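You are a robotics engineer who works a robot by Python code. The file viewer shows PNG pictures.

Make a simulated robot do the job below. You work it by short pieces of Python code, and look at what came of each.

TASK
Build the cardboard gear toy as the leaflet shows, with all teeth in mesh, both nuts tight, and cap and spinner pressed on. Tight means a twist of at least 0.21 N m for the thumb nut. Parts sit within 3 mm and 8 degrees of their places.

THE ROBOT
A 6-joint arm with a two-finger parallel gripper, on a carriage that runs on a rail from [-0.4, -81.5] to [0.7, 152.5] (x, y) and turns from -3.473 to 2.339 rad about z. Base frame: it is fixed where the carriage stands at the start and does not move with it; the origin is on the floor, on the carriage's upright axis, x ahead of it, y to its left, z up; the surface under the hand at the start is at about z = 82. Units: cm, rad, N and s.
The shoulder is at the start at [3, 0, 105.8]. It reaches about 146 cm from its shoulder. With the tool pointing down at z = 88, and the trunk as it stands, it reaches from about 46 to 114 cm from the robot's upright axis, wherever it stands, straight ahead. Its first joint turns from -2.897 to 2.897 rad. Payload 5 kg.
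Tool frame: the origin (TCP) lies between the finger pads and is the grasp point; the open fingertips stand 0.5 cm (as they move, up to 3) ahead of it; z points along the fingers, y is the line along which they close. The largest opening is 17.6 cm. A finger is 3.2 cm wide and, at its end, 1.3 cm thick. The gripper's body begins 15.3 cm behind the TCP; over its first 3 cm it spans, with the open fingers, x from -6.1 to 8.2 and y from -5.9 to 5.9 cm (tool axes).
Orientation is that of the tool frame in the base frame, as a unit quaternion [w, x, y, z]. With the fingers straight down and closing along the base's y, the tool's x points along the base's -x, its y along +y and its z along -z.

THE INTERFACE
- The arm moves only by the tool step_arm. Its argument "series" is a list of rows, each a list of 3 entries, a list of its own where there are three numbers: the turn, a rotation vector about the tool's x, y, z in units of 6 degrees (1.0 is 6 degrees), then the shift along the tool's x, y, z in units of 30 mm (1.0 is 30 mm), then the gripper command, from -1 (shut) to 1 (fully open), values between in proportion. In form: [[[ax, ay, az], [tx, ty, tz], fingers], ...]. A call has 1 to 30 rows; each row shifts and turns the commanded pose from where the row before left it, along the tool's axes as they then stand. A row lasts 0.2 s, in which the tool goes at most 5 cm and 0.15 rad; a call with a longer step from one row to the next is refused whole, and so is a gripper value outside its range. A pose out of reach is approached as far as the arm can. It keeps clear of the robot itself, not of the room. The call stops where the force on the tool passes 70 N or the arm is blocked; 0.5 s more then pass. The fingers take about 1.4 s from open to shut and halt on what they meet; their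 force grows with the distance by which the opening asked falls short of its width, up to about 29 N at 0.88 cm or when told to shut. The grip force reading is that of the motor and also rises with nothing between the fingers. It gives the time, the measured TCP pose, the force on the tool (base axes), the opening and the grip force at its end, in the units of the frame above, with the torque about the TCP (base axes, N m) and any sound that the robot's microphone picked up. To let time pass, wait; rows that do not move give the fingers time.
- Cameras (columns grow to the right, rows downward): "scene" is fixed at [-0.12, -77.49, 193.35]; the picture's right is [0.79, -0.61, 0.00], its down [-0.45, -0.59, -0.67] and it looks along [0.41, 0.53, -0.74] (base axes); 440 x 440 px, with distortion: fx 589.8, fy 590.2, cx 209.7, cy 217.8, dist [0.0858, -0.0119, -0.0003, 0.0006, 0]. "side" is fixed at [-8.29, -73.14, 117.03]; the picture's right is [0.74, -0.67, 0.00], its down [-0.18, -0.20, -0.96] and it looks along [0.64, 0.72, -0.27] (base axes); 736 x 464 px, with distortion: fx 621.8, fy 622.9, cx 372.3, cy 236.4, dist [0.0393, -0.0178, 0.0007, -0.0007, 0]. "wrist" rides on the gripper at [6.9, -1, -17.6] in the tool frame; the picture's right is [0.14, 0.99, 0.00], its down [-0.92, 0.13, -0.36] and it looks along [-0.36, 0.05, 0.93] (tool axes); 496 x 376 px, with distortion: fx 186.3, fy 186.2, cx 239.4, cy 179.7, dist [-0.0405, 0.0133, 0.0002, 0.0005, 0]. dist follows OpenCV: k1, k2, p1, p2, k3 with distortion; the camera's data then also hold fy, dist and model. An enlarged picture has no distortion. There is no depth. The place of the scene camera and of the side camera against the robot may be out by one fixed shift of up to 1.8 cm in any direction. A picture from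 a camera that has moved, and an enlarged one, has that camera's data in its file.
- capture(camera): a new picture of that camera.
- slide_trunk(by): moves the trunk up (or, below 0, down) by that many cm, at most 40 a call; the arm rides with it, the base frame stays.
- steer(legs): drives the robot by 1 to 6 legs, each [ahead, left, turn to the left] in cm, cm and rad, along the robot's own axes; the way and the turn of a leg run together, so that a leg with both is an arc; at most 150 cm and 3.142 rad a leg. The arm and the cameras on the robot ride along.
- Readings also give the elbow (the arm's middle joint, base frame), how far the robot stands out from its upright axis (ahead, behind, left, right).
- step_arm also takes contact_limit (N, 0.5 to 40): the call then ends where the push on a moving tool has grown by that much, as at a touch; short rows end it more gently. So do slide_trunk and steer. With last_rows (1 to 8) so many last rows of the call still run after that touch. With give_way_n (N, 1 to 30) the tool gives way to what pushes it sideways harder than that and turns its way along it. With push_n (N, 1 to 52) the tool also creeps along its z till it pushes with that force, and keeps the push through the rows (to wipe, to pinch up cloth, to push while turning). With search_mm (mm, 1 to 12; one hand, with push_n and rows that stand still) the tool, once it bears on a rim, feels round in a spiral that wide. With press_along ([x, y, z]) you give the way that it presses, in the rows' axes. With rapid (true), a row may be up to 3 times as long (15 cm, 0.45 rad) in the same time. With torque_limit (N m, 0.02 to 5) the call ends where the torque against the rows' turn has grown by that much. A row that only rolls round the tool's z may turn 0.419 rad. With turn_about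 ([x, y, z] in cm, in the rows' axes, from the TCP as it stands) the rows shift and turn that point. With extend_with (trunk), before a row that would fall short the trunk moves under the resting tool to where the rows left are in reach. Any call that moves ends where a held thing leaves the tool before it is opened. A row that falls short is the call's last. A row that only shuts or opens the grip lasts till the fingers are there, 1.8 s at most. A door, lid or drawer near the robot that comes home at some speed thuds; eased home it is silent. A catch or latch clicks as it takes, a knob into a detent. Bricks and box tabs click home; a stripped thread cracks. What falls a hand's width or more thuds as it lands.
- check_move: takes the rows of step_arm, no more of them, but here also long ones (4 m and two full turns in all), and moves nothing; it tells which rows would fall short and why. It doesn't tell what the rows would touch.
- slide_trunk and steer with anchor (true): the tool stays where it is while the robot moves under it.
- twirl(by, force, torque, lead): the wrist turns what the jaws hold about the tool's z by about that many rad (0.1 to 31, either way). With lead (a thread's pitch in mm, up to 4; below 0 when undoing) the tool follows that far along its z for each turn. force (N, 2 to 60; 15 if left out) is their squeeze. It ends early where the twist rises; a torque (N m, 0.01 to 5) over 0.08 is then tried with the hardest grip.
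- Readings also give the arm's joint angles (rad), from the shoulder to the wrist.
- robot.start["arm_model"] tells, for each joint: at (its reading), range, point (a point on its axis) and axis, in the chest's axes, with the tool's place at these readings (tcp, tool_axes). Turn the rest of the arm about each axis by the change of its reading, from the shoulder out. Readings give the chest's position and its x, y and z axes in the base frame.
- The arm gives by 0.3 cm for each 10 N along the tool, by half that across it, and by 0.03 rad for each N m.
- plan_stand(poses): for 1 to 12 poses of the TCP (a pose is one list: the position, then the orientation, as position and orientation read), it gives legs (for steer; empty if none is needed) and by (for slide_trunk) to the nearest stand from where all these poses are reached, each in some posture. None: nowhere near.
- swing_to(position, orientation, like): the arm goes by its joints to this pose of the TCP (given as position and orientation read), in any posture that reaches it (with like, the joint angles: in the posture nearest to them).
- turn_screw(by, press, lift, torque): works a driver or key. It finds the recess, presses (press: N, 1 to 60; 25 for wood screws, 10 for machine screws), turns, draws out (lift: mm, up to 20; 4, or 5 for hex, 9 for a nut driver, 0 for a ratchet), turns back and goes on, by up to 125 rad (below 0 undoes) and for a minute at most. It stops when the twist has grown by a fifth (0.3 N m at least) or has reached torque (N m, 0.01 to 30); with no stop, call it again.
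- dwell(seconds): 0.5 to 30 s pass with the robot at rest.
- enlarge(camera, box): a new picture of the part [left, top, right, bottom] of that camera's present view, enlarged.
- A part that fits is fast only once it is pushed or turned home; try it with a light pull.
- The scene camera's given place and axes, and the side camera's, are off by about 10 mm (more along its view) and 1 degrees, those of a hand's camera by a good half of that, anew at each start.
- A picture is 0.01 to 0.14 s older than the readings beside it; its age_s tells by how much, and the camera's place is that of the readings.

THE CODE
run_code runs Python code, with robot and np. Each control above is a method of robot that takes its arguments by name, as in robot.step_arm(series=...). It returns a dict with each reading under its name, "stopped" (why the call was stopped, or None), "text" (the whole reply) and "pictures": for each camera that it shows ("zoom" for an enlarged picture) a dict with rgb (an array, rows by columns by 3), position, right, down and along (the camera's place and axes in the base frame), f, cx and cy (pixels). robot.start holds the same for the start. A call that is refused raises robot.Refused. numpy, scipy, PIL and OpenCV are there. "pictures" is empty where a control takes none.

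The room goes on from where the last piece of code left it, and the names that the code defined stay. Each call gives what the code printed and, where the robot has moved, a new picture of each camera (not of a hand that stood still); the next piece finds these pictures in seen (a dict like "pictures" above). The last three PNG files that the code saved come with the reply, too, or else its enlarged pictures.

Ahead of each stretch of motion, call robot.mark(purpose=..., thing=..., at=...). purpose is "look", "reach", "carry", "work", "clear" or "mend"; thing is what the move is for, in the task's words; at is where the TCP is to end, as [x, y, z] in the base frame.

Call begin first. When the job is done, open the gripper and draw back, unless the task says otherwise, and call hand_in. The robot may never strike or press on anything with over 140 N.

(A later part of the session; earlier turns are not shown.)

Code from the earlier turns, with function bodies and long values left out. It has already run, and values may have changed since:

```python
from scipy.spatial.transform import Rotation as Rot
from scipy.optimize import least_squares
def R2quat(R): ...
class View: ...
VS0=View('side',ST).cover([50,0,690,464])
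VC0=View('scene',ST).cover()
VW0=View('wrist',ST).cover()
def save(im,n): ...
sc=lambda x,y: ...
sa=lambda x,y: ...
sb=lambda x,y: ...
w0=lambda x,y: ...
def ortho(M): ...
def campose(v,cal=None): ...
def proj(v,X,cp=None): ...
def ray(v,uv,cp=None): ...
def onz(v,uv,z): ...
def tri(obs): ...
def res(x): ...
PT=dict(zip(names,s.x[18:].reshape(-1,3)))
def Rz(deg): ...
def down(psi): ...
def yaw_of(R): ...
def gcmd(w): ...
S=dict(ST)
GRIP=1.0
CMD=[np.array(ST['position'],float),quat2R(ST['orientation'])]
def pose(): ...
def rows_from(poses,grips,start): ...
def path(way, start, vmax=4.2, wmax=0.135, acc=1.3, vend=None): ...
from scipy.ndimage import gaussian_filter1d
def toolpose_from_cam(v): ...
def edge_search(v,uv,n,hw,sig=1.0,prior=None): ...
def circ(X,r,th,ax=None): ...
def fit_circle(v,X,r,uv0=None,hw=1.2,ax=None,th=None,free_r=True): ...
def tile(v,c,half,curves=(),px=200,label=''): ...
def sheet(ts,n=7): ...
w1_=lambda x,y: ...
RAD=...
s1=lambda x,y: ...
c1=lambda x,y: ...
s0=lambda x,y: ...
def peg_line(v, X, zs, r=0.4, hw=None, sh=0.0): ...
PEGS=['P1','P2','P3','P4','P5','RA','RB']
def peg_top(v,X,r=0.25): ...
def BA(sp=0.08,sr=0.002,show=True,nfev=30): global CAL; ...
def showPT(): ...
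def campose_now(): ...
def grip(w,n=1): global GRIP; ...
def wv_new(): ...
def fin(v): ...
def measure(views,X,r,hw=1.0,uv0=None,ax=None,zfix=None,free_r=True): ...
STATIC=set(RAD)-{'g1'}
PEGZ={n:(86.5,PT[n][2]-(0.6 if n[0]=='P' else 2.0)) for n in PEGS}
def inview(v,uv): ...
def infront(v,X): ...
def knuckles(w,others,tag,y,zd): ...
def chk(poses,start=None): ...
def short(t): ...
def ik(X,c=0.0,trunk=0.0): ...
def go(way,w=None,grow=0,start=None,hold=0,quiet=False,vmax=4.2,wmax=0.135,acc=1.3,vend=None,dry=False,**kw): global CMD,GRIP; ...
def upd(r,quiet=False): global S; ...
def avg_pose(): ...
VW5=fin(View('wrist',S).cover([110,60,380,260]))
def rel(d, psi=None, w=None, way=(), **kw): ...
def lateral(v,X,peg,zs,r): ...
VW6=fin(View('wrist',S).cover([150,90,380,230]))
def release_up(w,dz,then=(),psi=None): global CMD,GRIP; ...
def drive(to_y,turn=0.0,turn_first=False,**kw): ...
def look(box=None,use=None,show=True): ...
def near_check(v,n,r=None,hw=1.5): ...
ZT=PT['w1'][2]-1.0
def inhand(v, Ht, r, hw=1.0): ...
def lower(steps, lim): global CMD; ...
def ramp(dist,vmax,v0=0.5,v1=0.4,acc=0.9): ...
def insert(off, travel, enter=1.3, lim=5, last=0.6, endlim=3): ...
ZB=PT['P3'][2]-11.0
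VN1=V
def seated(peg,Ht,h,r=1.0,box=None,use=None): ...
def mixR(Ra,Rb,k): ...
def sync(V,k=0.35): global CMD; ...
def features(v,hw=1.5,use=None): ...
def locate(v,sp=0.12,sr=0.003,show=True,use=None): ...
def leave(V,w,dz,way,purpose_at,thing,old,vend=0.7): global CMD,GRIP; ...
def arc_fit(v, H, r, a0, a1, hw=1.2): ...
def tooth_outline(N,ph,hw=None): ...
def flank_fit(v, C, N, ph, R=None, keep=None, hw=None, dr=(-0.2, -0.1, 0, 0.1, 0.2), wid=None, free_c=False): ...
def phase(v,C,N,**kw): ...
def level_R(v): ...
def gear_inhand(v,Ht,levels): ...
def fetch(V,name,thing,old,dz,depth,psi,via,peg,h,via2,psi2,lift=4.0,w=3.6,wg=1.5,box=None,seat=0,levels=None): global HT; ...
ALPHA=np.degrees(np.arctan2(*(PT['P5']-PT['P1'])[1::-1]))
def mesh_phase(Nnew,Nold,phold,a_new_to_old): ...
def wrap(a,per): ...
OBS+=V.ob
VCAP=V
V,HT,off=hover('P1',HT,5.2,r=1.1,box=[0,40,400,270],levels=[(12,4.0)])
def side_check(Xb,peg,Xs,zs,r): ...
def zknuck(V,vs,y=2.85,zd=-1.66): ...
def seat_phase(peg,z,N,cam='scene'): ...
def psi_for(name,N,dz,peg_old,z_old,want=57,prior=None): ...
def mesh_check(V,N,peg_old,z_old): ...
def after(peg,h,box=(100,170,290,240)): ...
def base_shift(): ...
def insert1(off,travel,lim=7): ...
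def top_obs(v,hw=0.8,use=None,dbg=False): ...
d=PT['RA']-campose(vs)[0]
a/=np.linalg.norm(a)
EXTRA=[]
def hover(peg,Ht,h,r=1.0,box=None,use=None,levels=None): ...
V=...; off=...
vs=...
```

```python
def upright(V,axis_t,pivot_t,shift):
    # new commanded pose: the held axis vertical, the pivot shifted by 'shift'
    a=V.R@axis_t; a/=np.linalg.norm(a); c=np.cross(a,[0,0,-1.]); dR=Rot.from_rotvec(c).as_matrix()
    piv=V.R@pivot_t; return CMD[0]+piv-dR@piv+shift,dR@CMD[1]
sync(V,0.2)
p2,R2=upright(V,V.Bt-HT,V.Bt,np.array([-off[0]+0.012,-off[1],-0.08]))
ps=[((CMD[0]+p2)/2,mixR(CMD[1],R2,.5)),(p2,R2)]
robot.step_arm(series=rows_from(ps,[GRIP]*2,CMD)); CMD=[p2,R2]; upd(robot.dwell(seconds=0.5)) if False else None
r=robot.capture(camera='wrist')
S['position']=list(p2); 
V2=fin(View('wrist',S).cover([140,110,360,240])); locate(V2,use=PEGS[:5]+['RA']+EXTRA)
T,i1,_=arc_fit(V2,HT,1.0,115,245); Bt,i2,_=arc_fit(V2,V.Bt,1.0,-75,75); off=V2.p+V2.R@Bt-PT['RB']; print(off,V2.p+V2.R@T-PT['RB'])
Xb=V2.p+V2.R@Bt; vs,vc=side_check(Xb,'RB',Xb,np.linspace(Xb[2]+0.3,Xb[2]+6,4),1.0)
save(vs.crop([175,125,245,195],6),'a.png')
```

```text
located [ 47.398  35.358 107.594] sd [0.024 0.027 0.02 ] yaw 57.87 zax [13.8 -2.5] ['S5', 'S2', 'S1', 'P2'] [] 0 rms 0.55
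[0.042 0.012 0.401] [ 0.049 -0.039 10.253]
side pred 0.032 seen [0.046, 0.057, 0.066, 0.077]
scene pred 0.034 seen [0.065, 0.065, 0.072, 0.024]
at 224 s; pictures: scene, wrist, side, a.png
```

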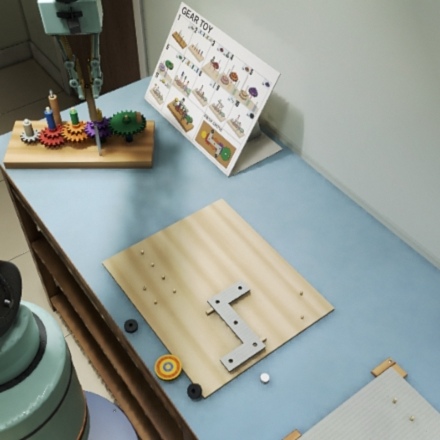

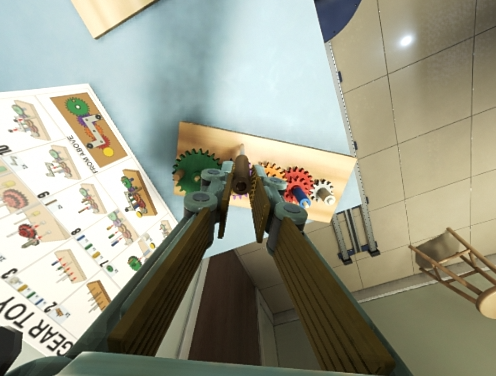

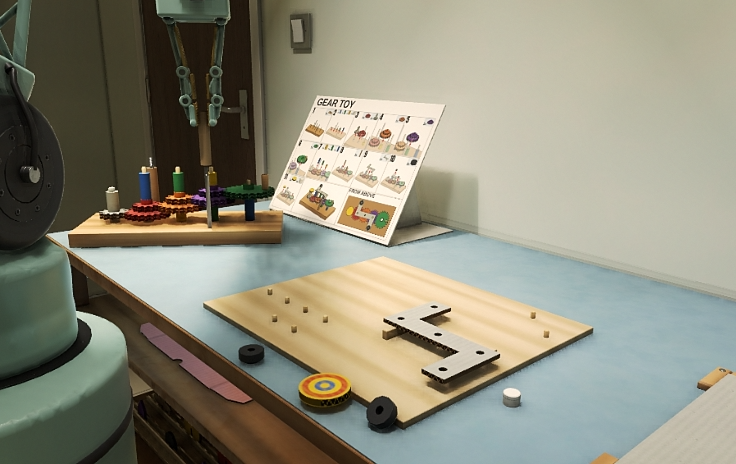

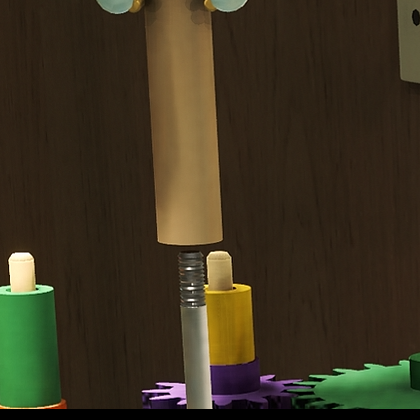

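```python
sync(V2,0.15)
r=insert(np.array([0.055,0.0,off[2]]),PT['RB'][2]-ZB-0.05,enter=2.2,endlim=6)
V=look([0,10,496,330],use=PEGS[:5]+['RA']+EXTRA); B=V.p+V.R@Bt; print('bottom off',(B-PT['RB'])[:2].round(3),'height %.2f'%(B[2]-ZB))
VS=View('side',S).cover([95,150,290,240]); save(VS.crop([105,150,290,240],5),'a.png')
```

```text
t 226.5 p [47.39, 35.34, 104.82] yaw 58.0 zax [16. -7.] F [-2.3, 1.0, 0.1] T [0.0, 0.03, 0.02] open 1.99 ff 14.2 stop None
t 228.2 p [47.47, 35.29, 95.76] yaw 58.1 zax [17. -9.] F [-0.2, -0.5, -1.1] T [0.0, -0.02, 0.0] open 1.99 ff 14.9 stop None
t 229.5 p [47.5, 35.28, 95.08] yaw 58.1 zax [17. -9.] F [0.8, 0.1, -0.1] T [-0.05, -0.03, 0.01] open 1.99 ff 14.1 stop stopped in row 3: the force on the tool changed by as much as was asked; the commanded pose now lies on the row's line, as far along as the tool got
  > stopped in row 3: the force on the tool changed by as much as was asked; the commanded pose now lies on the row's line, as far along as the tool got
located [47.371 35.371 95.202] sd [0.007 0.005 0.012] yaw 57.83 zax [17.  -9.3] ['S4', 'S5', 'S2', 'S1', 'P2', 'P4', 'P5'] [] 0 rms 2.14
bottom off [ 0.047 -0.044] height 0.06
at 230 s; pictures: scene, wrist, side, a.png
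```

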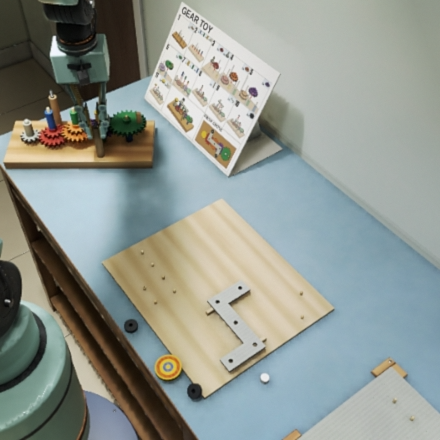

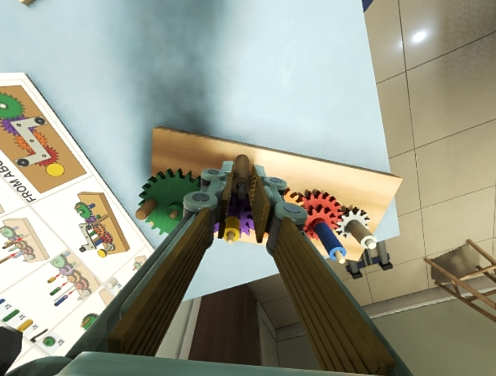

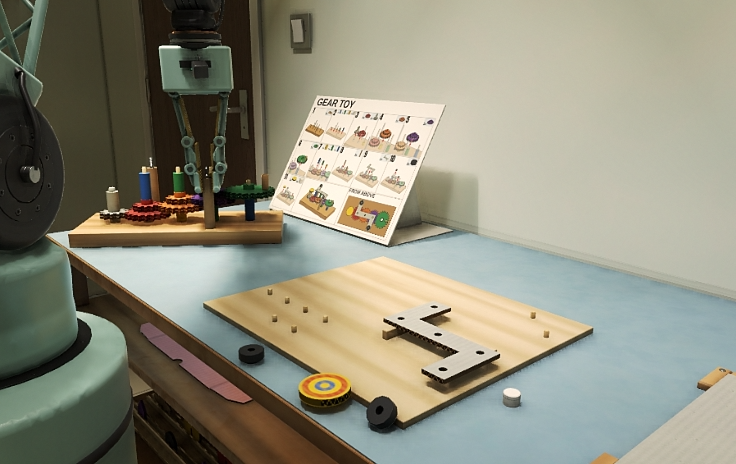

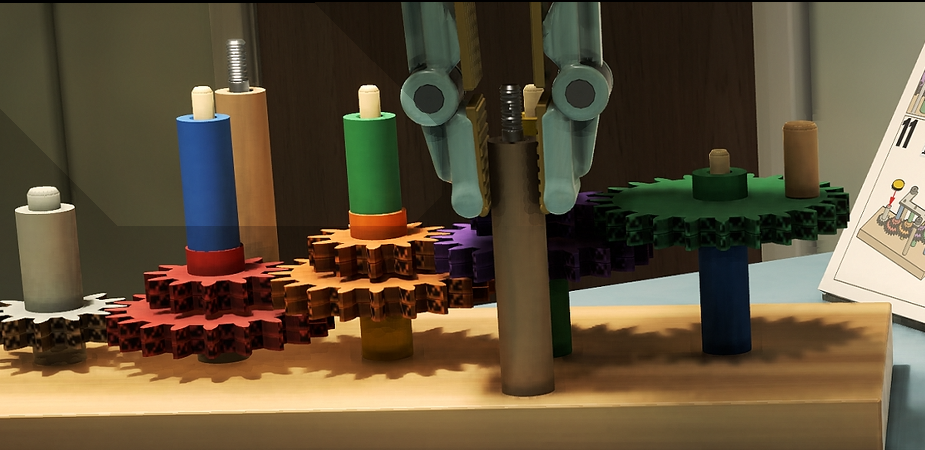

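```python
BH=np.array([[0,6.2],[0,0],[6.4,0],[12.8,0],[12.8,-6.2]])-[6.4,0]   # holes h1..h5 in the bridge's own axes
Hs=np.array([PT['h%d'%i] for i in range(1,6)]); c=Hs.mean(0)
ba=np.degrees(np.arctan2((BH[:,0]*(Hs-c)[:,1]-BH[:,1]*(Hs-c)[:,0]).sum(),(BH*(Hs-c)[:,:2]).sum())); print(c,ba)
for sg in(1,-1):
    P=c+np.array([[t,sg*1.6,0] for t in np.linspace(-3,3,7)])@Rz(ba).T; q=proj(VC0,P); n=proj(VC0,P+Rz(ba)@[0,sg*.01,0])-q; L=np.linalg.norm(n,axis=1)*100; tq=q[-1]-q[0]; nn=np.array([-tq[1],tq[0]])/np.linalg.norm(tq); k=(n*100)@nn
    o,g=edge_search(VC0,q,np.tile(nn,(7,1)),1.2); print(1.6+o/k)
PEGZ['RB']=None
PSB=ba+180
tg=np.r_[c[:2],c[2]-1.1+2.96]
leave(V,5.0,6.3,[([47,15,100.5],68),(tg+[0,0,5],PSB),(tg,PSB)],tg,'bridge','brown tube')
V=look([40,0,496,330],use=['h1','h2','h3','h4','h5']); print(tg,V.R.T@(c-V.p))
save(V.crop([140,60,400,300],2.2),'a.png')
```

```text
[ 44.683 -26.793  84.683] -90.32644336024663
[1.606 1.616 1.608 1.607 1.606 1.604 1.599]
[1.614 1.603 1.61  1.617 1.609 1.611 1.606]
t 235.3 p [45.14, -27.11, 86.39] yaw 89.7 zax [-1.  4.] F [0.3, -0.7, -0.2] T [0.01, 0.03, 0.0] open 5.01 ff 0.0 stop None
located [ 44.899 -26.808  86.511] sd [0.005 0.004 0.01 ] yaw 89.61 zax [0.3 4.7] ['h4', 'h2', 'h3', 'h5'] [] 0 rms 0.53
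[ 44.683 -26.793  86.543] [-0.005  0.217  1.828]
at 235 s; pictures: scene, wrist, side, a.png
```

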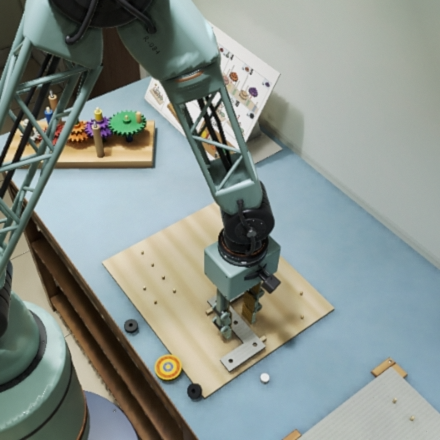

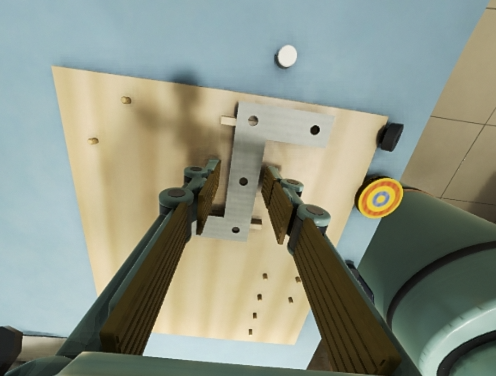

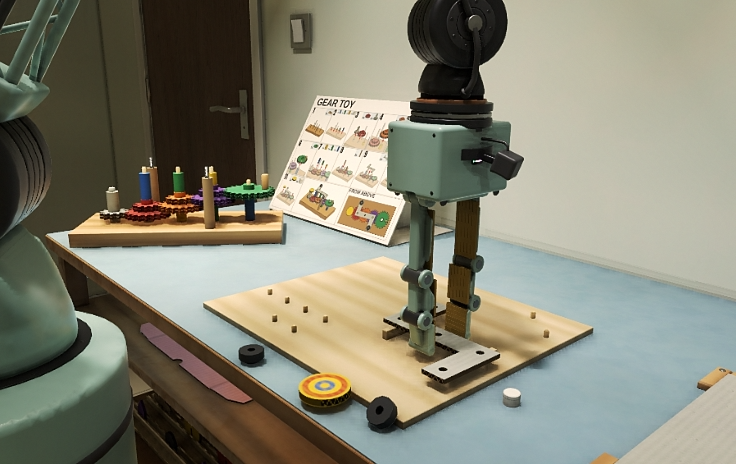

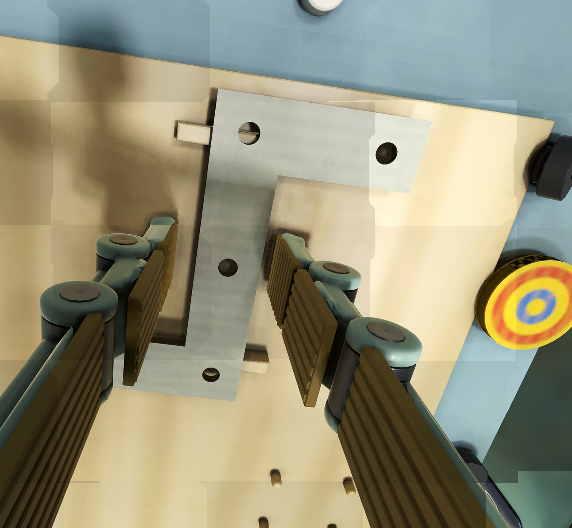

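```python
VNUT=V; OBS+=V.ob
PEG0={n:PT[n].copy() for n in PEGS}
for n in PEGS: PEG0[n][:2]-=0.036*np.array([0.89,-0.46])
E1=Rz(ALPHA)[:,0]; E2=Rz(ALPHA)[:,1]; O3=np.r_[PEG0['P3'][:2],ZB]
print([((PT[b]-O3)@E1,(PT[b]-O3)@E2) for b in('B1','B2')])
def base_edges(v,x=np.zeros(3),ref=None):
    segs=[((t,-8.4),(0,-1)) for t in np.r_[np.linspace(-17,-9,5),np.linspace(13,19,5)]]+[((20.1,t),(1,0)) for t in np.linspace(-7.5,2,8)]
    if v.cam=='side': segs+=[((-19.4,t),(-1,0)) for t in np.linspace(-7,4,6)]
    out=[]
    for (a,b),(na,nb) in segs:
        P=O3+a*E1+b*E2; N=na*E1+nb*E2; T=np.cross([0,0,1],N); q=proj(v,P); tq=proj(v,P+T*.01)-q; nn=np.array([-tq[1],tq[0]])/np.linalg.norm(tq)
        J=np.array([(proj(v,P+d*.01)-q)@nn*100 for d in(np.array([1.,0,0]),np.array([0,1.,0]),np.cross([0,0,1],P-O3))])
        o,g=edge_search(v,np.array([q+tq/np.linalg.norm(tq)*s_ for s_ in(-1,0,1)])+(0 if ref is None else ref[len(out)][0]*nn),np.tile(nn,(3,1)),2.5 if ref is None else 1.2,prior=2.0 if ref is None else 0.8)
        out.append((np.median(o),J))
    return out
REF={'side':base_edges(VS0),'scene':base_edges(VC0)}
for k in REF: print(k,[round(o,1) for o,J in REF[k]])
def base_pose(cams=('side','scene')):
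    A=[];b=[]
    for cam in cams:
        v=View(cam,S).cover([60,195,300,255] if cam=='side' else [0,110,165,175])
        for o,J in base_edges(v,ref=REF[cam]): A.append(J);b.append(o)
    A=np.array(A);b=np.array(b); w=np.ones(len(b))
    for s_ in(.5,.3,.15,.08,.06):
        x=np.linalg.lstsq(A*w[:,None],b*w,rcond=None)[0]; e=b-A@x; w=1/np.sqrt(1+(e/s_)**4)
    print('base shift',x[:2].round(3),'turn deg %.3f'%np.degrees(x[2]),'inl %.2f'%(np.abs(e)<0.08).mean()); return x
xb=base_pose()
save(np.zeros((8,8,3),np.uint8),'a.png')
```

```text
[(np.float64(20.118637142211856), np.float64(8.31924500584321)), (np.float64(20.14742831165), np.float64(-8.55629523090936))]
side [np.float64(0.5), np.float64(0.5), np.float64(0.5), np.float64(0.5), np.float64(0.5), np.float64(0.5), np.float64(0.5), np.float64(0.5), np.float64(0.4), np.float64(0.5), np.float64(1.7), np.float64(-0.2), np.float64(1.6), np.float64(1.6), np.float64(-0.2), np.float64(1.4), np.float64(-0.2), np.float64(-0.3), np.float64(1.0), np.float64(-1.6), np.float64(-1.6), np.float64(-1.6), np.float64(-1.6), np.float64(-1.5)]
scene [np.float64(1.2), np.float64(0.3), np.float64(0.3), np.float64(0.4), np.float64(0.3), np.float64(0.3), np.float64(0.3), np.float64(0.3), np.float64(0.3), np.float64(0.3), np.float64(-0.1), np.float64(-0.1), np.float64(-0.1), np.float64(-0.1), np.float64(-0.2), np.float64(-0.2), np.float64(-0.1), np.float64(-0.2)]
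base shift [ 0.064 -0.059] turn deg 0.162 inl 0.74
at 235 s; pictures: a.png
```

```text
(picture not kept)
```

```python
def apply_base(x):
    global ALPHA
    old={n:PT[n].copy() for n in PEGS}
    for n in PEGS:
        d=PEG0[n]-O3; PT[n]=O3+np.r_[x[:2],0]+Rz(np.degrees(x[2]))@d
    for s_,n in(('S1','P1'),('S2','P2'),('S3','P3'),('S4','P4'),('S5','P5')): PT[s_]=PT[s_]+PT[n]-old[n]
    ALPHA=np.degrees(np.arctan2(*(PT['P5']-PT['P1'])[1::-1]))
apply_base(xb); print(ALPHA)
for i in range(1,6): STATIC.discard('h%d'%i)
grip(2.55)
HB=np.array([0,0,1.83]); psi2=ALPHA+180
tg=PT['P3']+[0,0,1.03+0.6+0.6+HB[2]]
robot.mark(purpose='carry',thing='bridge',at=[tg[0],tg[1],ZB+9.85+0.6+HB[2]])
go([(V.p+[0,0,5],PSB),([49,0,99],108),([46.5,38,tg[2]+1.5],psi2-2),(tg,psi2)],start=sync(V))
V=look([60,0,496,376],use=['P5','S5','S1'])
save(V.crop([140,40,380,330],2.4),'a.png')
```

```text
-35.287604479808614
t 236.4 p [45.11, -26.94, 86.53] yaw 89.7 zax [-1.  4.] F [-0.4, 0.7, -0.4] T [0.0, 0.0, -0.01] open 3.22 ff 17.0 stop None
  > mean force: [-0.05, -0.04, 0.12]
t 241.2 p [45.49, 43.98, 99.78] yaw 144.7 zax [-1. -2.] F [0.9, 0.4, -0.2] T [0.0, -0.02, 0.0] open 3.22 ff 16.4 stop None
located [45.266 43.974 99.804] sd [0.034 0.04  0.072] yaw 144.73 zax [-0.9 -4.3] ['S5', 'P5'] [] 0 rms 2.26
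at 241 s; pictures: scene, wrist, side, a.png
```

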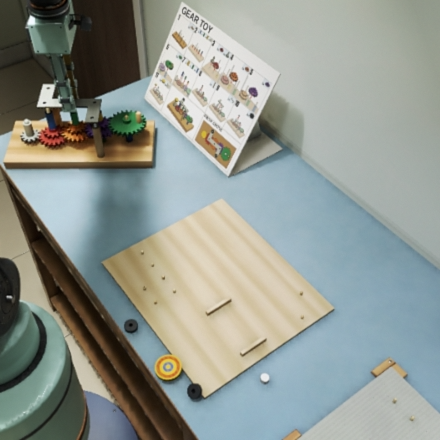

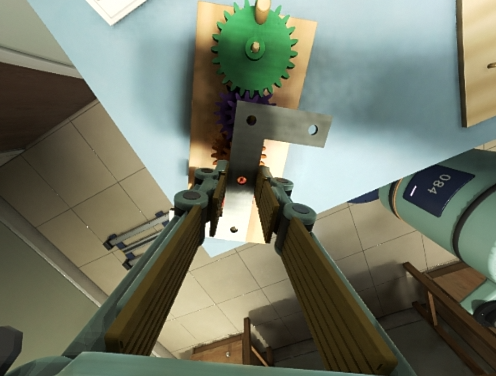

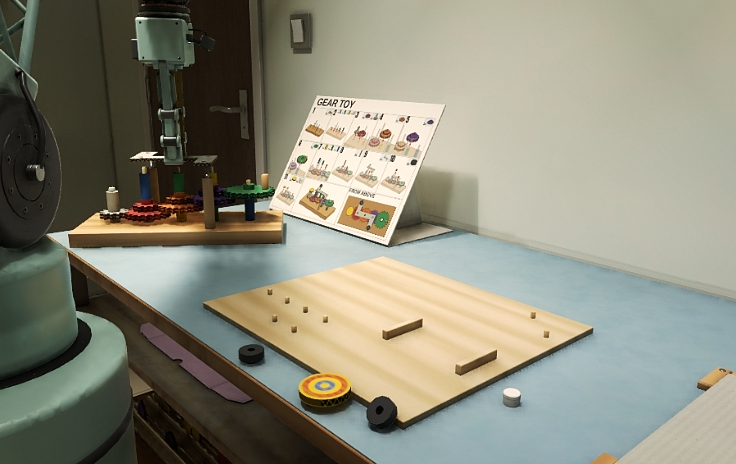

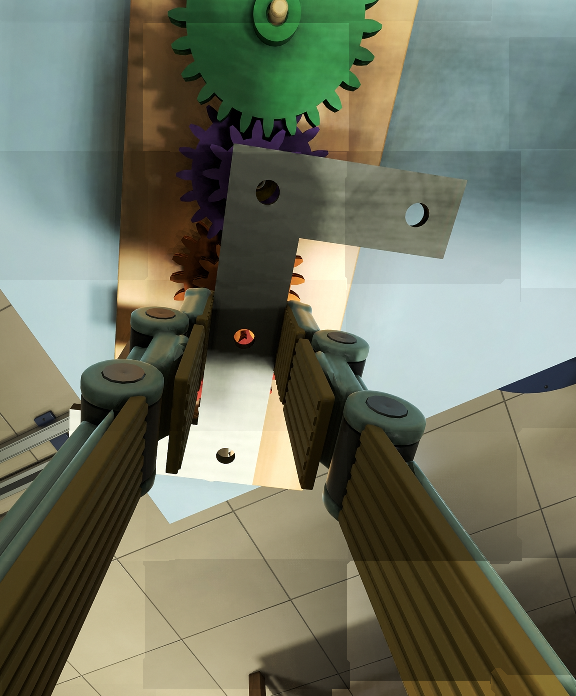

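```python
def edge_obs(v,Oo,al,edges,hw=2.0):
    e1,e2=Rz(al)[:,0],Rz(al)[:,1]; out=[]
    for key,pts,nrm in edges:
        for a,b in pts:
            P=Oo+a*e1+b*e2; N=nrm[0]*e1+nrm[1]*e2; q=proj(v,P); tq=proj(v,P+np.cross([0,0,1],N)*.01)-q; tq/=np.linalg.norm(tq); nn=np.array([-tq[1],tq[0]])
            if not inview(v,[q+3*nn,q-3*nn]): continue
            o,g=edge_search(v,np.array([q+tq*s_ for s_ in(-1,0,1)]),np.tile(nn,(3,1)),hw,prior=hw)
            k=(proj(v,P+N*.01)-q)@nn*100; out.append((key,P,q+nn*np.median(o),nn,np.median(o)/k))
    return out
def EDG(bn,bf,ar,ts=np.linspace(9,19,6)): return [('n',[(t,bn) for t in ts],(0,-1)),('f',[(t,bf) for t in ts],(0,1)),('r',[(ar,t) for t in np.linspace(-7.5,7.5,7)],(1,0))]
AL0=np.degrees(np.arctan2(*(PEG0['P5']-PEG0['P1'])[1::-1]))
for v in(VW5,VW6,VW0):
    locate_saved=(v.p.copy(),v.R.copy()); eo=edge_obs(v,O3,AL0,EDG(-8.5,8.4,20.1))
    print({k:np.round([e[4] for e in eo if e[0]==k],2).tolist() for k in 'nfr'})
```

```text
{'n': [-0.03, -0.0, -0.02, -0.03, -0.02, -0.02], 'f': [-0.17, -0.39, 0.08, 0.08, 0.08, 0.08], 'r': [-0.03, -0.03, -0.03, -0.02, -0.02, -0.01, -0.01]}
{'n': [-0.01, -0.03], 'f': [0.23, 0.21, 0.08, 0.08, 0.08, 0.07], 'r': [-0.05, -0.05, -0.04, -0.03, -0.02, -0.02]}
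{'n': [-0.02, -0.02, -0.02, -0.01, -0.02, -0.02], 'f': [0.07, 0.06, 0.05, 0.08, 0.09, 0.08], 'r': [-0.01, -0.03, -0.04, -0.04, -0.06, -0.06, -0.06]}
at 241 s; pictures: none, as the robot has not moved
```

```python
def locate_base(v,edges=None,tops=('P5',),show=True):
    Oo=np.r_[PT['P3'][:2],ZB]
    for it in range(2):
        eo=edge_obs(v,Oo,ALPHA,edges or EDG(-8.48,8.48,20.07,np.r_[np.linspace(7,19,9)]),2.5 if it==0 else 1.0); ob=top_obs(v,1.5,use=tops) if tops else []
        def res(x):
            v.p=v.p0+x[:3]; v.R=Rot.from_rotvec(x[3:]).as_matrix()@v.R0; cp=campose(v)
            r=np.concatenate([[(proj(v,e[1],cp)-e[2])@e[3]/0.1 for e in eo]]+[(proj(v,PT[o[1]],cp)-o[2])/o[3] for o in ob])
            return np.r_[np.sign(r)*np.sqrt(2*np.log1p(r*r/2)*1.0),x[:3]/.12,x[3:]/.003]
        s=least_squares(res,np.r_[v.p-v.p0,Rot.from_matrix(v.R@v.R0.T).as_rotvec()],x_scale=[1,1,1,.02,.02,.02]); r=res(s.x)
    v.sd=np.sqrt(np.diag(np.linalg.inv(s.jac.T@s.jac)))
    if show: print('located',v.p.round(3),'sd',v.sd[:3].round(3),'yaw %.2f'%yaw_of(v.R),'zax',(v.R[:,2]*1000).round(1)[:2],len(eo),[o[1] for o in ob],'rms %.2f'%np.sqrt((r[:-6]**2).mean()))
    return v
def bridge_pose(V,fixed=True):
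    c0=V.p+V.R@HB; a0_=yaw_of(V.R)-180; BH3=np.c_[BH,np.zeros(5)]
    holes=lambda x:c0+x[:3]+BH3@(Rot.from_rotvec(x[3:]).as_matrix()@Rz(a0_)).T
    obs=[];ts=[]; views=[(V,(1,2,3,4),0.06)]
    if fixed: views.append((View('scene',S).cover([25,70,115,130]),(0,1,3,4),0.04))
    for v,ids,sg in views:
        for i in ids:
            f=fit_circle(v,holes(np.zeros(6))[i],0.48,hw=1.2); ts.append(tile(v,f['uv'],np.abs(f['curve']-f['uv']).max()*1.8,[f['curve']],130,'%.2f %.2f'%(f['r'],f['inl'])))
            if f['inl']>0.6 and abs(f['r']-0.48)<0.025: obs.append((v,i,f['uv'],sg))
    def res(x): H=holes(x); return np.r_[np.concatenate([(proj(v,H[i])-uv)/sg for v,i,uv,sg in obs]),x[:3]/.3,x[3:]/.03]
    s=least_squares(res,np.zeros(6),loss='soft_l1'); H=holes(s.x); print('bridge',s.x[:3].round(3),(s.x[3:]*1000).round(1),'res',res(s.x)[:-6].round(1))
    D=H-np.array([PT[n] for n in('RA','P2','P3','P4','RB')]); print(D.round(3))
    return H,D,ts
locate_base(V)
H,D,ts=bridge_pose(V,False)
H,D,ts=bridge_pose(V); save(sheet(ts,8),'a.png')
VS=View('side',S).cover([120,130,240,190]); save(VS.crop([120,135,240,185],8),'b.png')
```

```text
located [45.24  43.99  99.901] sd [0.011 0.014 0.018] yaw 144.74 zax [-4.4 -3. ] 24 ['P5'] rms 0.61
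bridge [ 0.001 -0.021  0.001] [-1.4 -4.1 -3.9] res [ 0.  0. -0. -0. -0.  0.]
[[-0.496 -0.11   1.032]
 [-0.516 -0.094  2.065]
 [-0.528 -0.115  2.099]
 [-0.544 -0.129  2.124]
 [-0.568 -0.108  1.07 ]]
bridge [ 0.005 -0.025 -0.03 ] [-4.1  0.1 -4.5] res [-0.1 -2.3  0.4 -1.4 -0.1 -0.6 -1.5  0.  -1.8 -0.7 -2.4  0.3 -2.6 -0.2]
[[-0.487 -0.113  0.985]
 [-0.51  -0.096  2.047]
 [-0.524 -0.119  2.068]
 [-0.542 -0.136  2.08 ]
 [-0.569 -0.113  1.056]]
at 241 s; pictures: a.png, b.png
```

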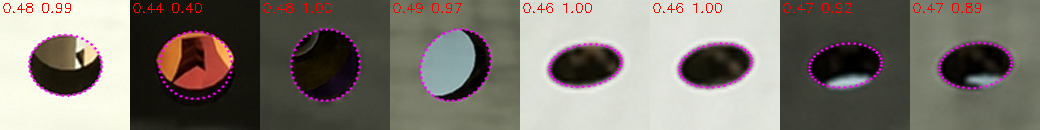

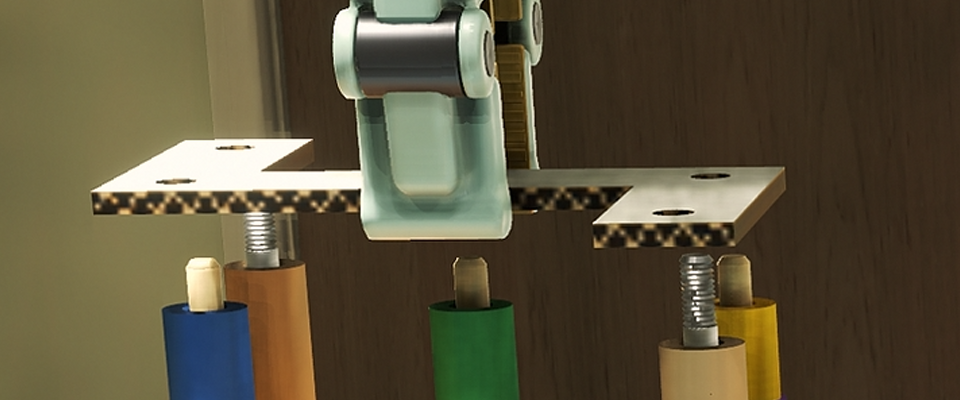

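```python
def bridge_err(H):
    T=np.array([PT[n] for n in('RA','P2','P3','P4','RB')]); a=(H-H.mean(0))[:,:2]; b=(T-T.mean(0))[:,:2]
    return (T.mean(0)-H.mean(0))[:2],np.degrees(np.arctan2((a[:,0]*b[:,1]-a[:,1]*b[:,0]).sum(),(a*b).sum()))
d,dy=bridge_err(H); print(d,dy); sync(V,0.2)
go([(CMD[0]+np.r_[d,-0.08],Rz(dy)@CMD[1])],start=tuple(CMD),acc=0.4)
V=fin(View('wrist',S).cover([170,0,350,260])); locate_base(V); H,D,ts=bridge_pose(V); print(bridge_err(H)); save(sheet(ts,8),'a.png')
```

```text
[0.526 0.115] 0.24716481581385832
t 242.0 p [46.06, 44.05, 99.83] yaw 145.3 zax [-1. -2.] F [-0.4, 0.0, 0.5] T [-0.02, 0.05, -0.01] open 3.22 ff 16.6 stop None
located [45.798 44.132 99.851] sd [0.011 0.013 0.019] yaw 145.25 zax [-4. -3.] 25 ['P5'] rms 0.87
bridge [ 0.013 -0.022  0.   ] [-1.4 -0.6 -5. ] res [-0.6  0.  -0.3 -1.   0.7 -1.6  0.1 -1.  -3.1  0.2 -3.6  0.1 -4.5 -0.1 -4.8  0. ]
[[0.007 0.018 0.988]
 [0.027 0.006 2.033]
 [0.044 0.026 2.049]
 [0.056 0.052 2.055]
 [0.071 0.046 1.014]]
(array([-0.041, -0.03 ]), np.float64(-0.2270982983904269))
at 242 s; pictures: scene, wrist, side, a.png
```

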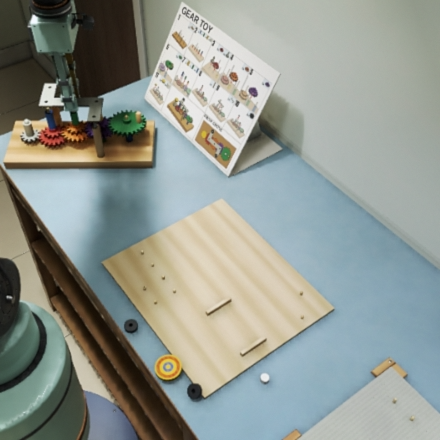

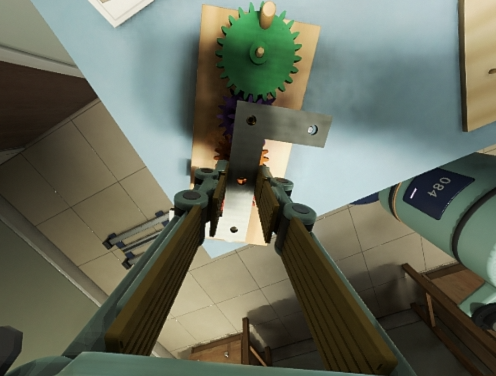

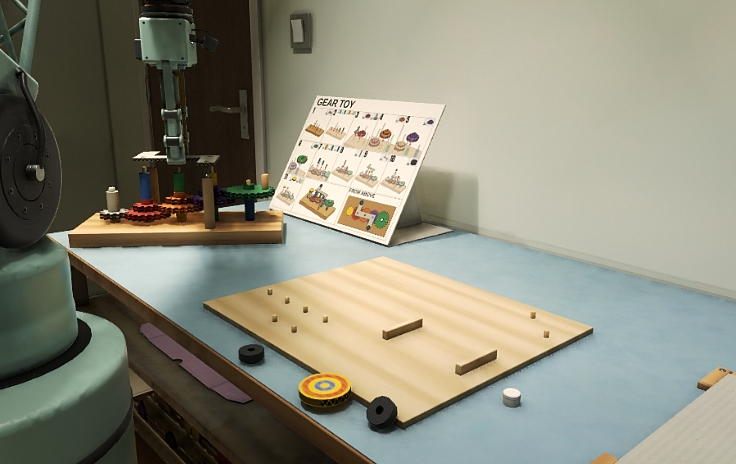

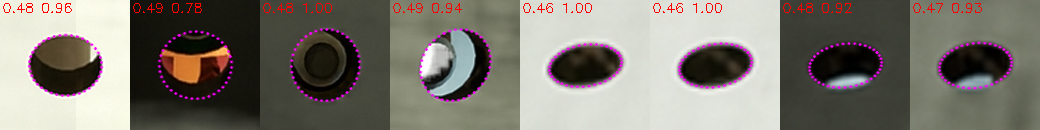

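```python
p,R=CMD; R2=Rz(-0.12)@R; ps=[(p+[-0.05,-0.025,-0.06],R2)]
for d in ramp(2.5,0.3,0.15,0.15): ps.append((ps[-1][0]+d,R2))
r=upd(robot.step_arm(series=rows_from(ps,[GRIP]*len(ps),CMD),contact_limit=6)); CMD=list(ps[-1])
V=fin(View('wrist',S).cover([170,0,350,260])); locate_base(V); print((V.p+V.R@HB)-PT['P3'],(V.p+V.R@HB)[2]-0.6-ZB)
VS=View('side',S).cover([120,135,240,195]); save(VS.crop([120,140,240,190],8),'a.png')
```

```text
t 244.3 p [46.11, 44.13, 97.37] yaw 145.1 zax [ 2. -1.] F [1.4, -2.4, 4.0] T [0.29, 0.07, -0.07] open 3.22 ff 17.2 stop None
located [45.775 44.124 97.316] sd [0.01  0.012 0.018] yaw 145.04 zax [ 2.2 -1.3] 22 ['P5'] rms 0.92
[ 0.019  0.043 -0.487] 9.913149444810244
at 244 s; pictures: scene, wrist, side, a.png
```

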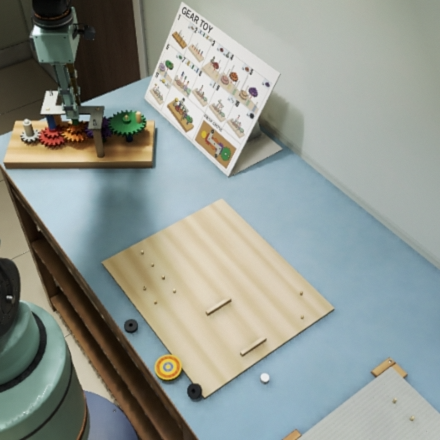

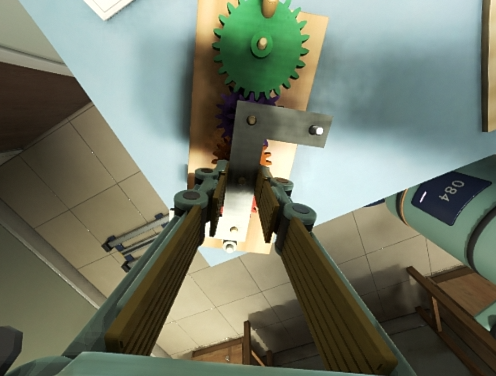

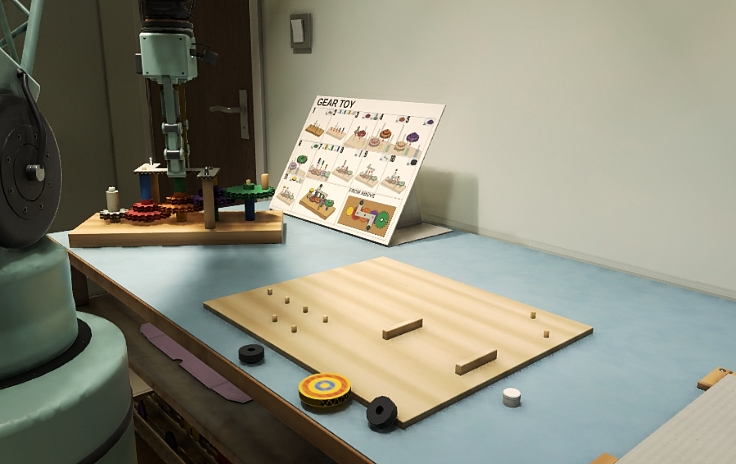

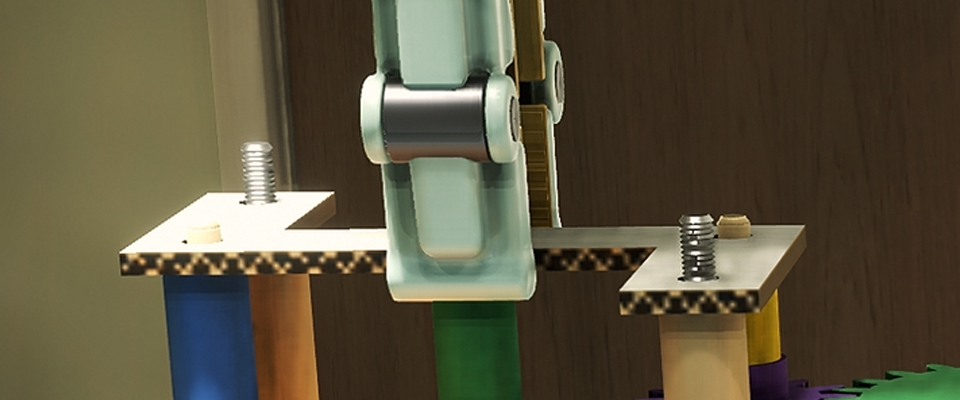

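```python
ts=[]
for v in(VS0,VC0,VN1): ts.append(tile(v,proj(v,PT['n1']-[0,0,.5]),18 if v.cam!='scene' else 11,[],330,'n1'))
ts.append(tile(VNUT,proj(VNUT,PT['spin']-[0,0,.5]),30,[],330,'spin'))
for v in(VS0,VC0,VNUT): ts.append(tile(v,proj(v,PT['n2']-[-0.4,0,.4]),22 if v.cam!='scene' else 12,[],330,'n2'))
ts.append(tile(VCAP,proj(VCAP,PT['cap']-[0,0,.5]),20,[],330,'cap'))
save(sheet(ts,4),'a.png')
```

```text
at 244 s; pictures: a.png
```

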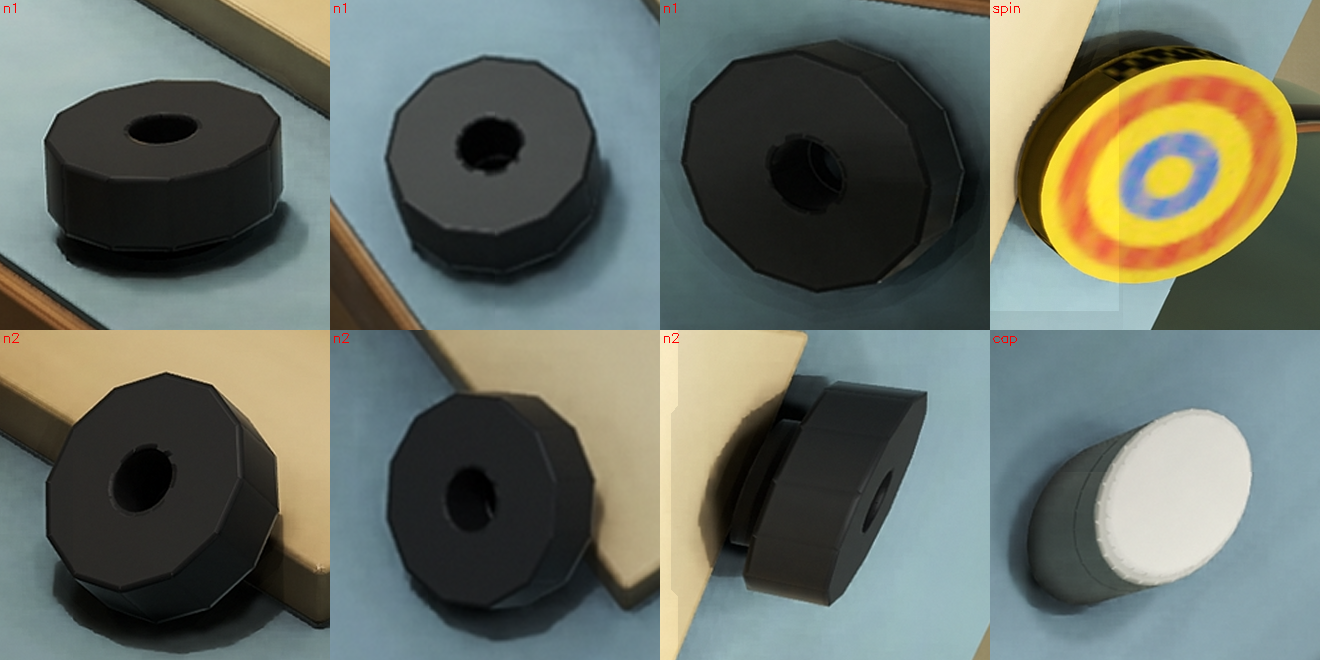

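```python
def nut_pts(x,dz=0.0,tt=(0.3,0.5,0.7)):
    C=x[:3]; Rn=Rot.from_rotvec([x[3],x[4],0]).as_matrix()@Rz(np.degrees(x[5])); a=np.arange(13)*np.pi/6; Vx=np.c_[np.cos(a),np.sin(a),0*a]*x[6]-[0,0,dz]
    P=np.array([Vx[i]*(1-t)+Vx[i+1]*t for i in range(12) for t in tt]); T=np.array([Vx[i+1]-Vx[i] for i in range(12) for t in tt]); N=np.array([Vx[i+1]+Vx[i] for i in range(12) for t in tt])*[1,1,0]
    return C+P@Rn.T,T@Rn.T,N@Rn.T,Rn
def nut_fit(views,x0,free=range(8),hws=(1.5,1.0,0.6,0.4),keep=None):
    # outline only: top edges whose side faces away, bottom edges whose side faces the camera
    x=np.array(x0,float); free=list(free)
    def model(x,v):
        Pt,T,N,Rn=nut_pts(x); Pb=nut_pts(x,x[7])[0]; return Pt,Pb,T,N
    for hw in hws:
        data=[]
        for v in views:
            Pt,Pb,T,N=model(x,v); face=((campose(v)[0]-Pt)*N).sum(1)>0; P=np.where(face[:,None],Pb,Pt)
            q=proj(v,P); t=proj(v,P+T*.01)-q; t/=np.linalg.norm(t,axis=1)[:,None]; n=np.c_[-t[:,1],t[:,0]]
            o,g=edge_search(v,q,n,hw,prior=hw); w=np.minimum(g/(np.median(g)+1e-6),1)
            if keep: w=w*keep(v,P,N)
            data.append((v,face,q+n*o[:,None],n,w))
        def res(y):
            xx=x.copy(); xx[free]=y; r=[]
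            for v,face,e,n,w in data:
                Pt,Pb,T,N=model(xx,v); r.append(((proj(v,np.where(face[:,None],Pb,Pt))-e)*n).sum(1)*w)
            return np.concatenate(r)
        s=least_squares(res,x[free],loss='cauchy',f_scale=hw*0.2); x[free]=s.x
    return x,float((np.abs(s.fun)<0.1).mean()),float(np.log1p((s.fun/0.1)**2).mean())
def nut_curve(v,x): return [proj(v,nut_pts(x,0,(0,.5))[0]),proj(v,nut_pts(x,x[7],(0,))[0])]
best=min([nut_fit([VS0,VC0,VN1],[*PT['n1'],0,0,s_,1.55,1.05]) for s_ in np.arange(4)*np.pi/24],key=lambda r:r[2]); N1=best[0]; print(N1,np.degrees(N1[5])%30,best[1:],N1[2]-ZT)
best=min([nut_fit([VS0,VC0,VNUT],[*PT['n2'],0,-t,s_,N1[6],N1[7]],free=range(6),hws=(2.5,1.5,1.0,0.6,0.4)) for s_ in np.arange(4)*np.pi/24 for t in(0.7,0.9)],key=lambda r:r[2]); N2=best[0]; RN2=nut_pts(N2)[3]; print(N2,np.degrees(N2[5])%30,best[1:],RN2[:,2],np.degrees(np.arccos(RN2[2,2])))
ts=[tile(v,proj(v,x[:3]-nut_pts(x)[3][:,2]*.5),20 if v.cam!='scene' else 12,nut_curve(v,x),260) for x,vs_ in((N1,[VS0,VC0,VN1]),(N2,[VS0,VC0,VNUT])) for v in vs_]
X,fs,e=measure([VS0,VC0,VNUT,VN1],PT['spin'],2.7,hw=1.5); print('spin',X,X[2]-ZT,e.round(2),[(round(f['r'],3),round(f['inl'],2)) for f in fs]); PT['spin']=X; RAD['spin']=np.mean([f['r'] for f in fs])
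ts+=[tile(VS0,proj(VS0,X-[0,0,.7]),30,[proj(VS0,circ(X-[0,0,d],RAD['spin'],np.arange(24)*np.pi/12)) for d in(0,0.8)]+[proj(VS0,circ(np.r_[X[:2],ZT],1.1,np.arange(24)*np.pi/12))],260)]
X,fs,e=measure([VS0,VC0,VNUT,VCAP],PT['cap']-[0,0,.05],0.95,hw=1.0); print('cap',X,X[2]-ZT,e.round(2),[(round(f['r'],3),round(f['inl'],2)) for f in fs]); PT['cap']=X
ts+=[tile(VS0,proj(VS0,X-[0,0,.6]),14,[proj(VS0,circ(X-[0,0,d],1.0,np.arange(24)*np.pi/12)) for d in(0,X[2]-ZT)],260)]
save(sheet(ts,4),'a.png')
```

```text
[ 26.943 -13.465  83.417  -0.008   0.007   0.04    1.498   1.009] 2.292034728766633 (0.9537037037037037, 0.1702428703524769) 1.4073034134237048
[ 28.947 -33.528  83.687  -0.006  -0.744   0.447   1.498   1.009] 25.58403814578109 (0.9722222222222222, 0.1580659014638959) [-0.678  0.006  0.735] 42.65073018576739
spin [ 27.864 -26.36   83.705] 1.695012768805313 [ 0.28 -0.02  0.03  0.04  0.12  0.17  0.12 -0.15] [(np.float64(2.702), 0.4), (np.float64(2.704), 0.97), (np.float64(2.652), 0.39), (np.float64(2.674), 0.43)]
cap [ 42.246 -39.393  83.195] 1.1851790562720481 [-0.07  0.01  0.04 -0.   -0.04 -0.03  0.01 -0.02] [(np.float64(0.921), 0.43), (np.float64(0.892), 1.0), (np.float64(0.894), 1.0), (np.float64(0.895), 0.92)]
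at 244 s; pictures: a.png
```

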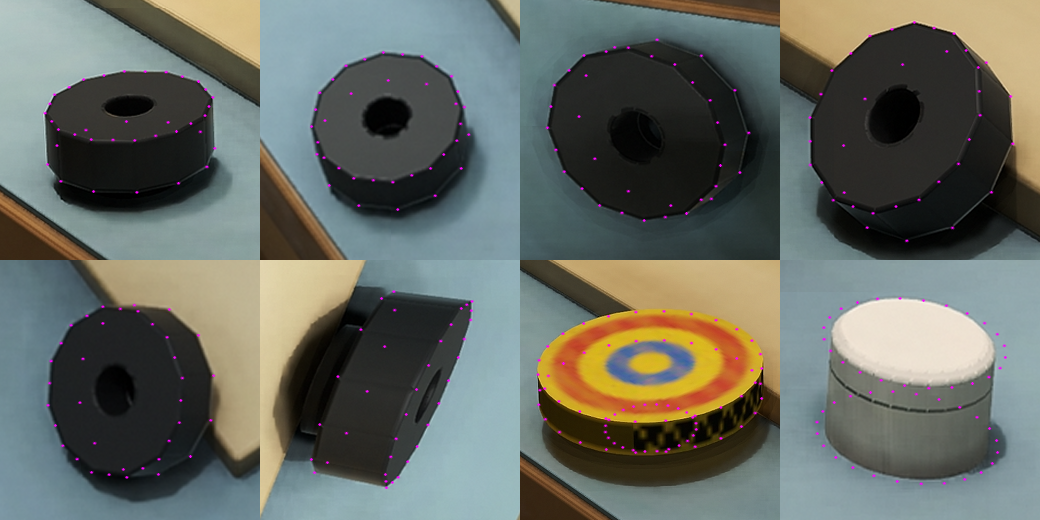

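```python
def P7(p,R): return [float(a) for a in p]+[float(a) for a in R2quat(R)]
Rt=Rot.from_rotvec([N2[3],N2[4],0]).as_matrix()
poses=[P7([*N1[:2],85.5],down(-12.7)),P7([*N1[:2],92],down(-12.7)),P7([*PT['RB'][:2],101],down(20)),P7([*PT['RA'][:2],101],down(30)),P7([*PT['P1'][:2],96.5],down(30)),P7([*PT['P5'][:2],97],down(54)),P7([*PT['spin'][:2],85.8],down(0)),P7([*PT['cap'][:2],85.3],down(0))]
print(robot.plan_stand(poses=poses)['text'])
for psi in(0,180):
    Rg=Rt@down(psi); print(psi,robot.plan_stand(poses=poses+[P7(N2[:3]-Rg[:,2]*2.2,Rg)])['text'])
print(S['chest axes'],S['joint angles'])
vs=View('side',S); vs.add([197,160,221,175])
zs=np.arange(95.6,96.85,0.005); P=np.c_[np.tile(PT['RB'][:2],(len(zs),1)),zs]; q=proj(vs,P); I=np.mean([vs.sample(q[:,0]+d,q[:,1]).mean(1) for d in(-.5,0,.5)],0); I=I-gaussian_filter1d(I,20)
pp=np.arange(0.08,0.3,0.002); A=[abs((I*np.exp(2j*np.pi*zs/p_)).sum()) for p_ in pp]; print('pitch',pp[np.argmax(A)])
save(vs.tiles[0]['rgb'],'a.png')
```

```text
legs: [[17.69, 18.8, 0.0]]
by: 0.0
0 legs: [[17.69, 18.8, 0.0]]
by: 0.0
180 legs: [[17.69, 18.8, 0.0]]
by: 0.0
[[0.7321, 0.6812, 0.0002], [-0.6812, 0.7321, 0.0], [-0.0002, -0.0002, 1.0]] [-0.091, 0.431, 0.0, 1.991, -0.002, 0.719, -1.691]
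pitch 0.12600000000000006
at 244 s; pictures: scene, wrist, side, a.png
```

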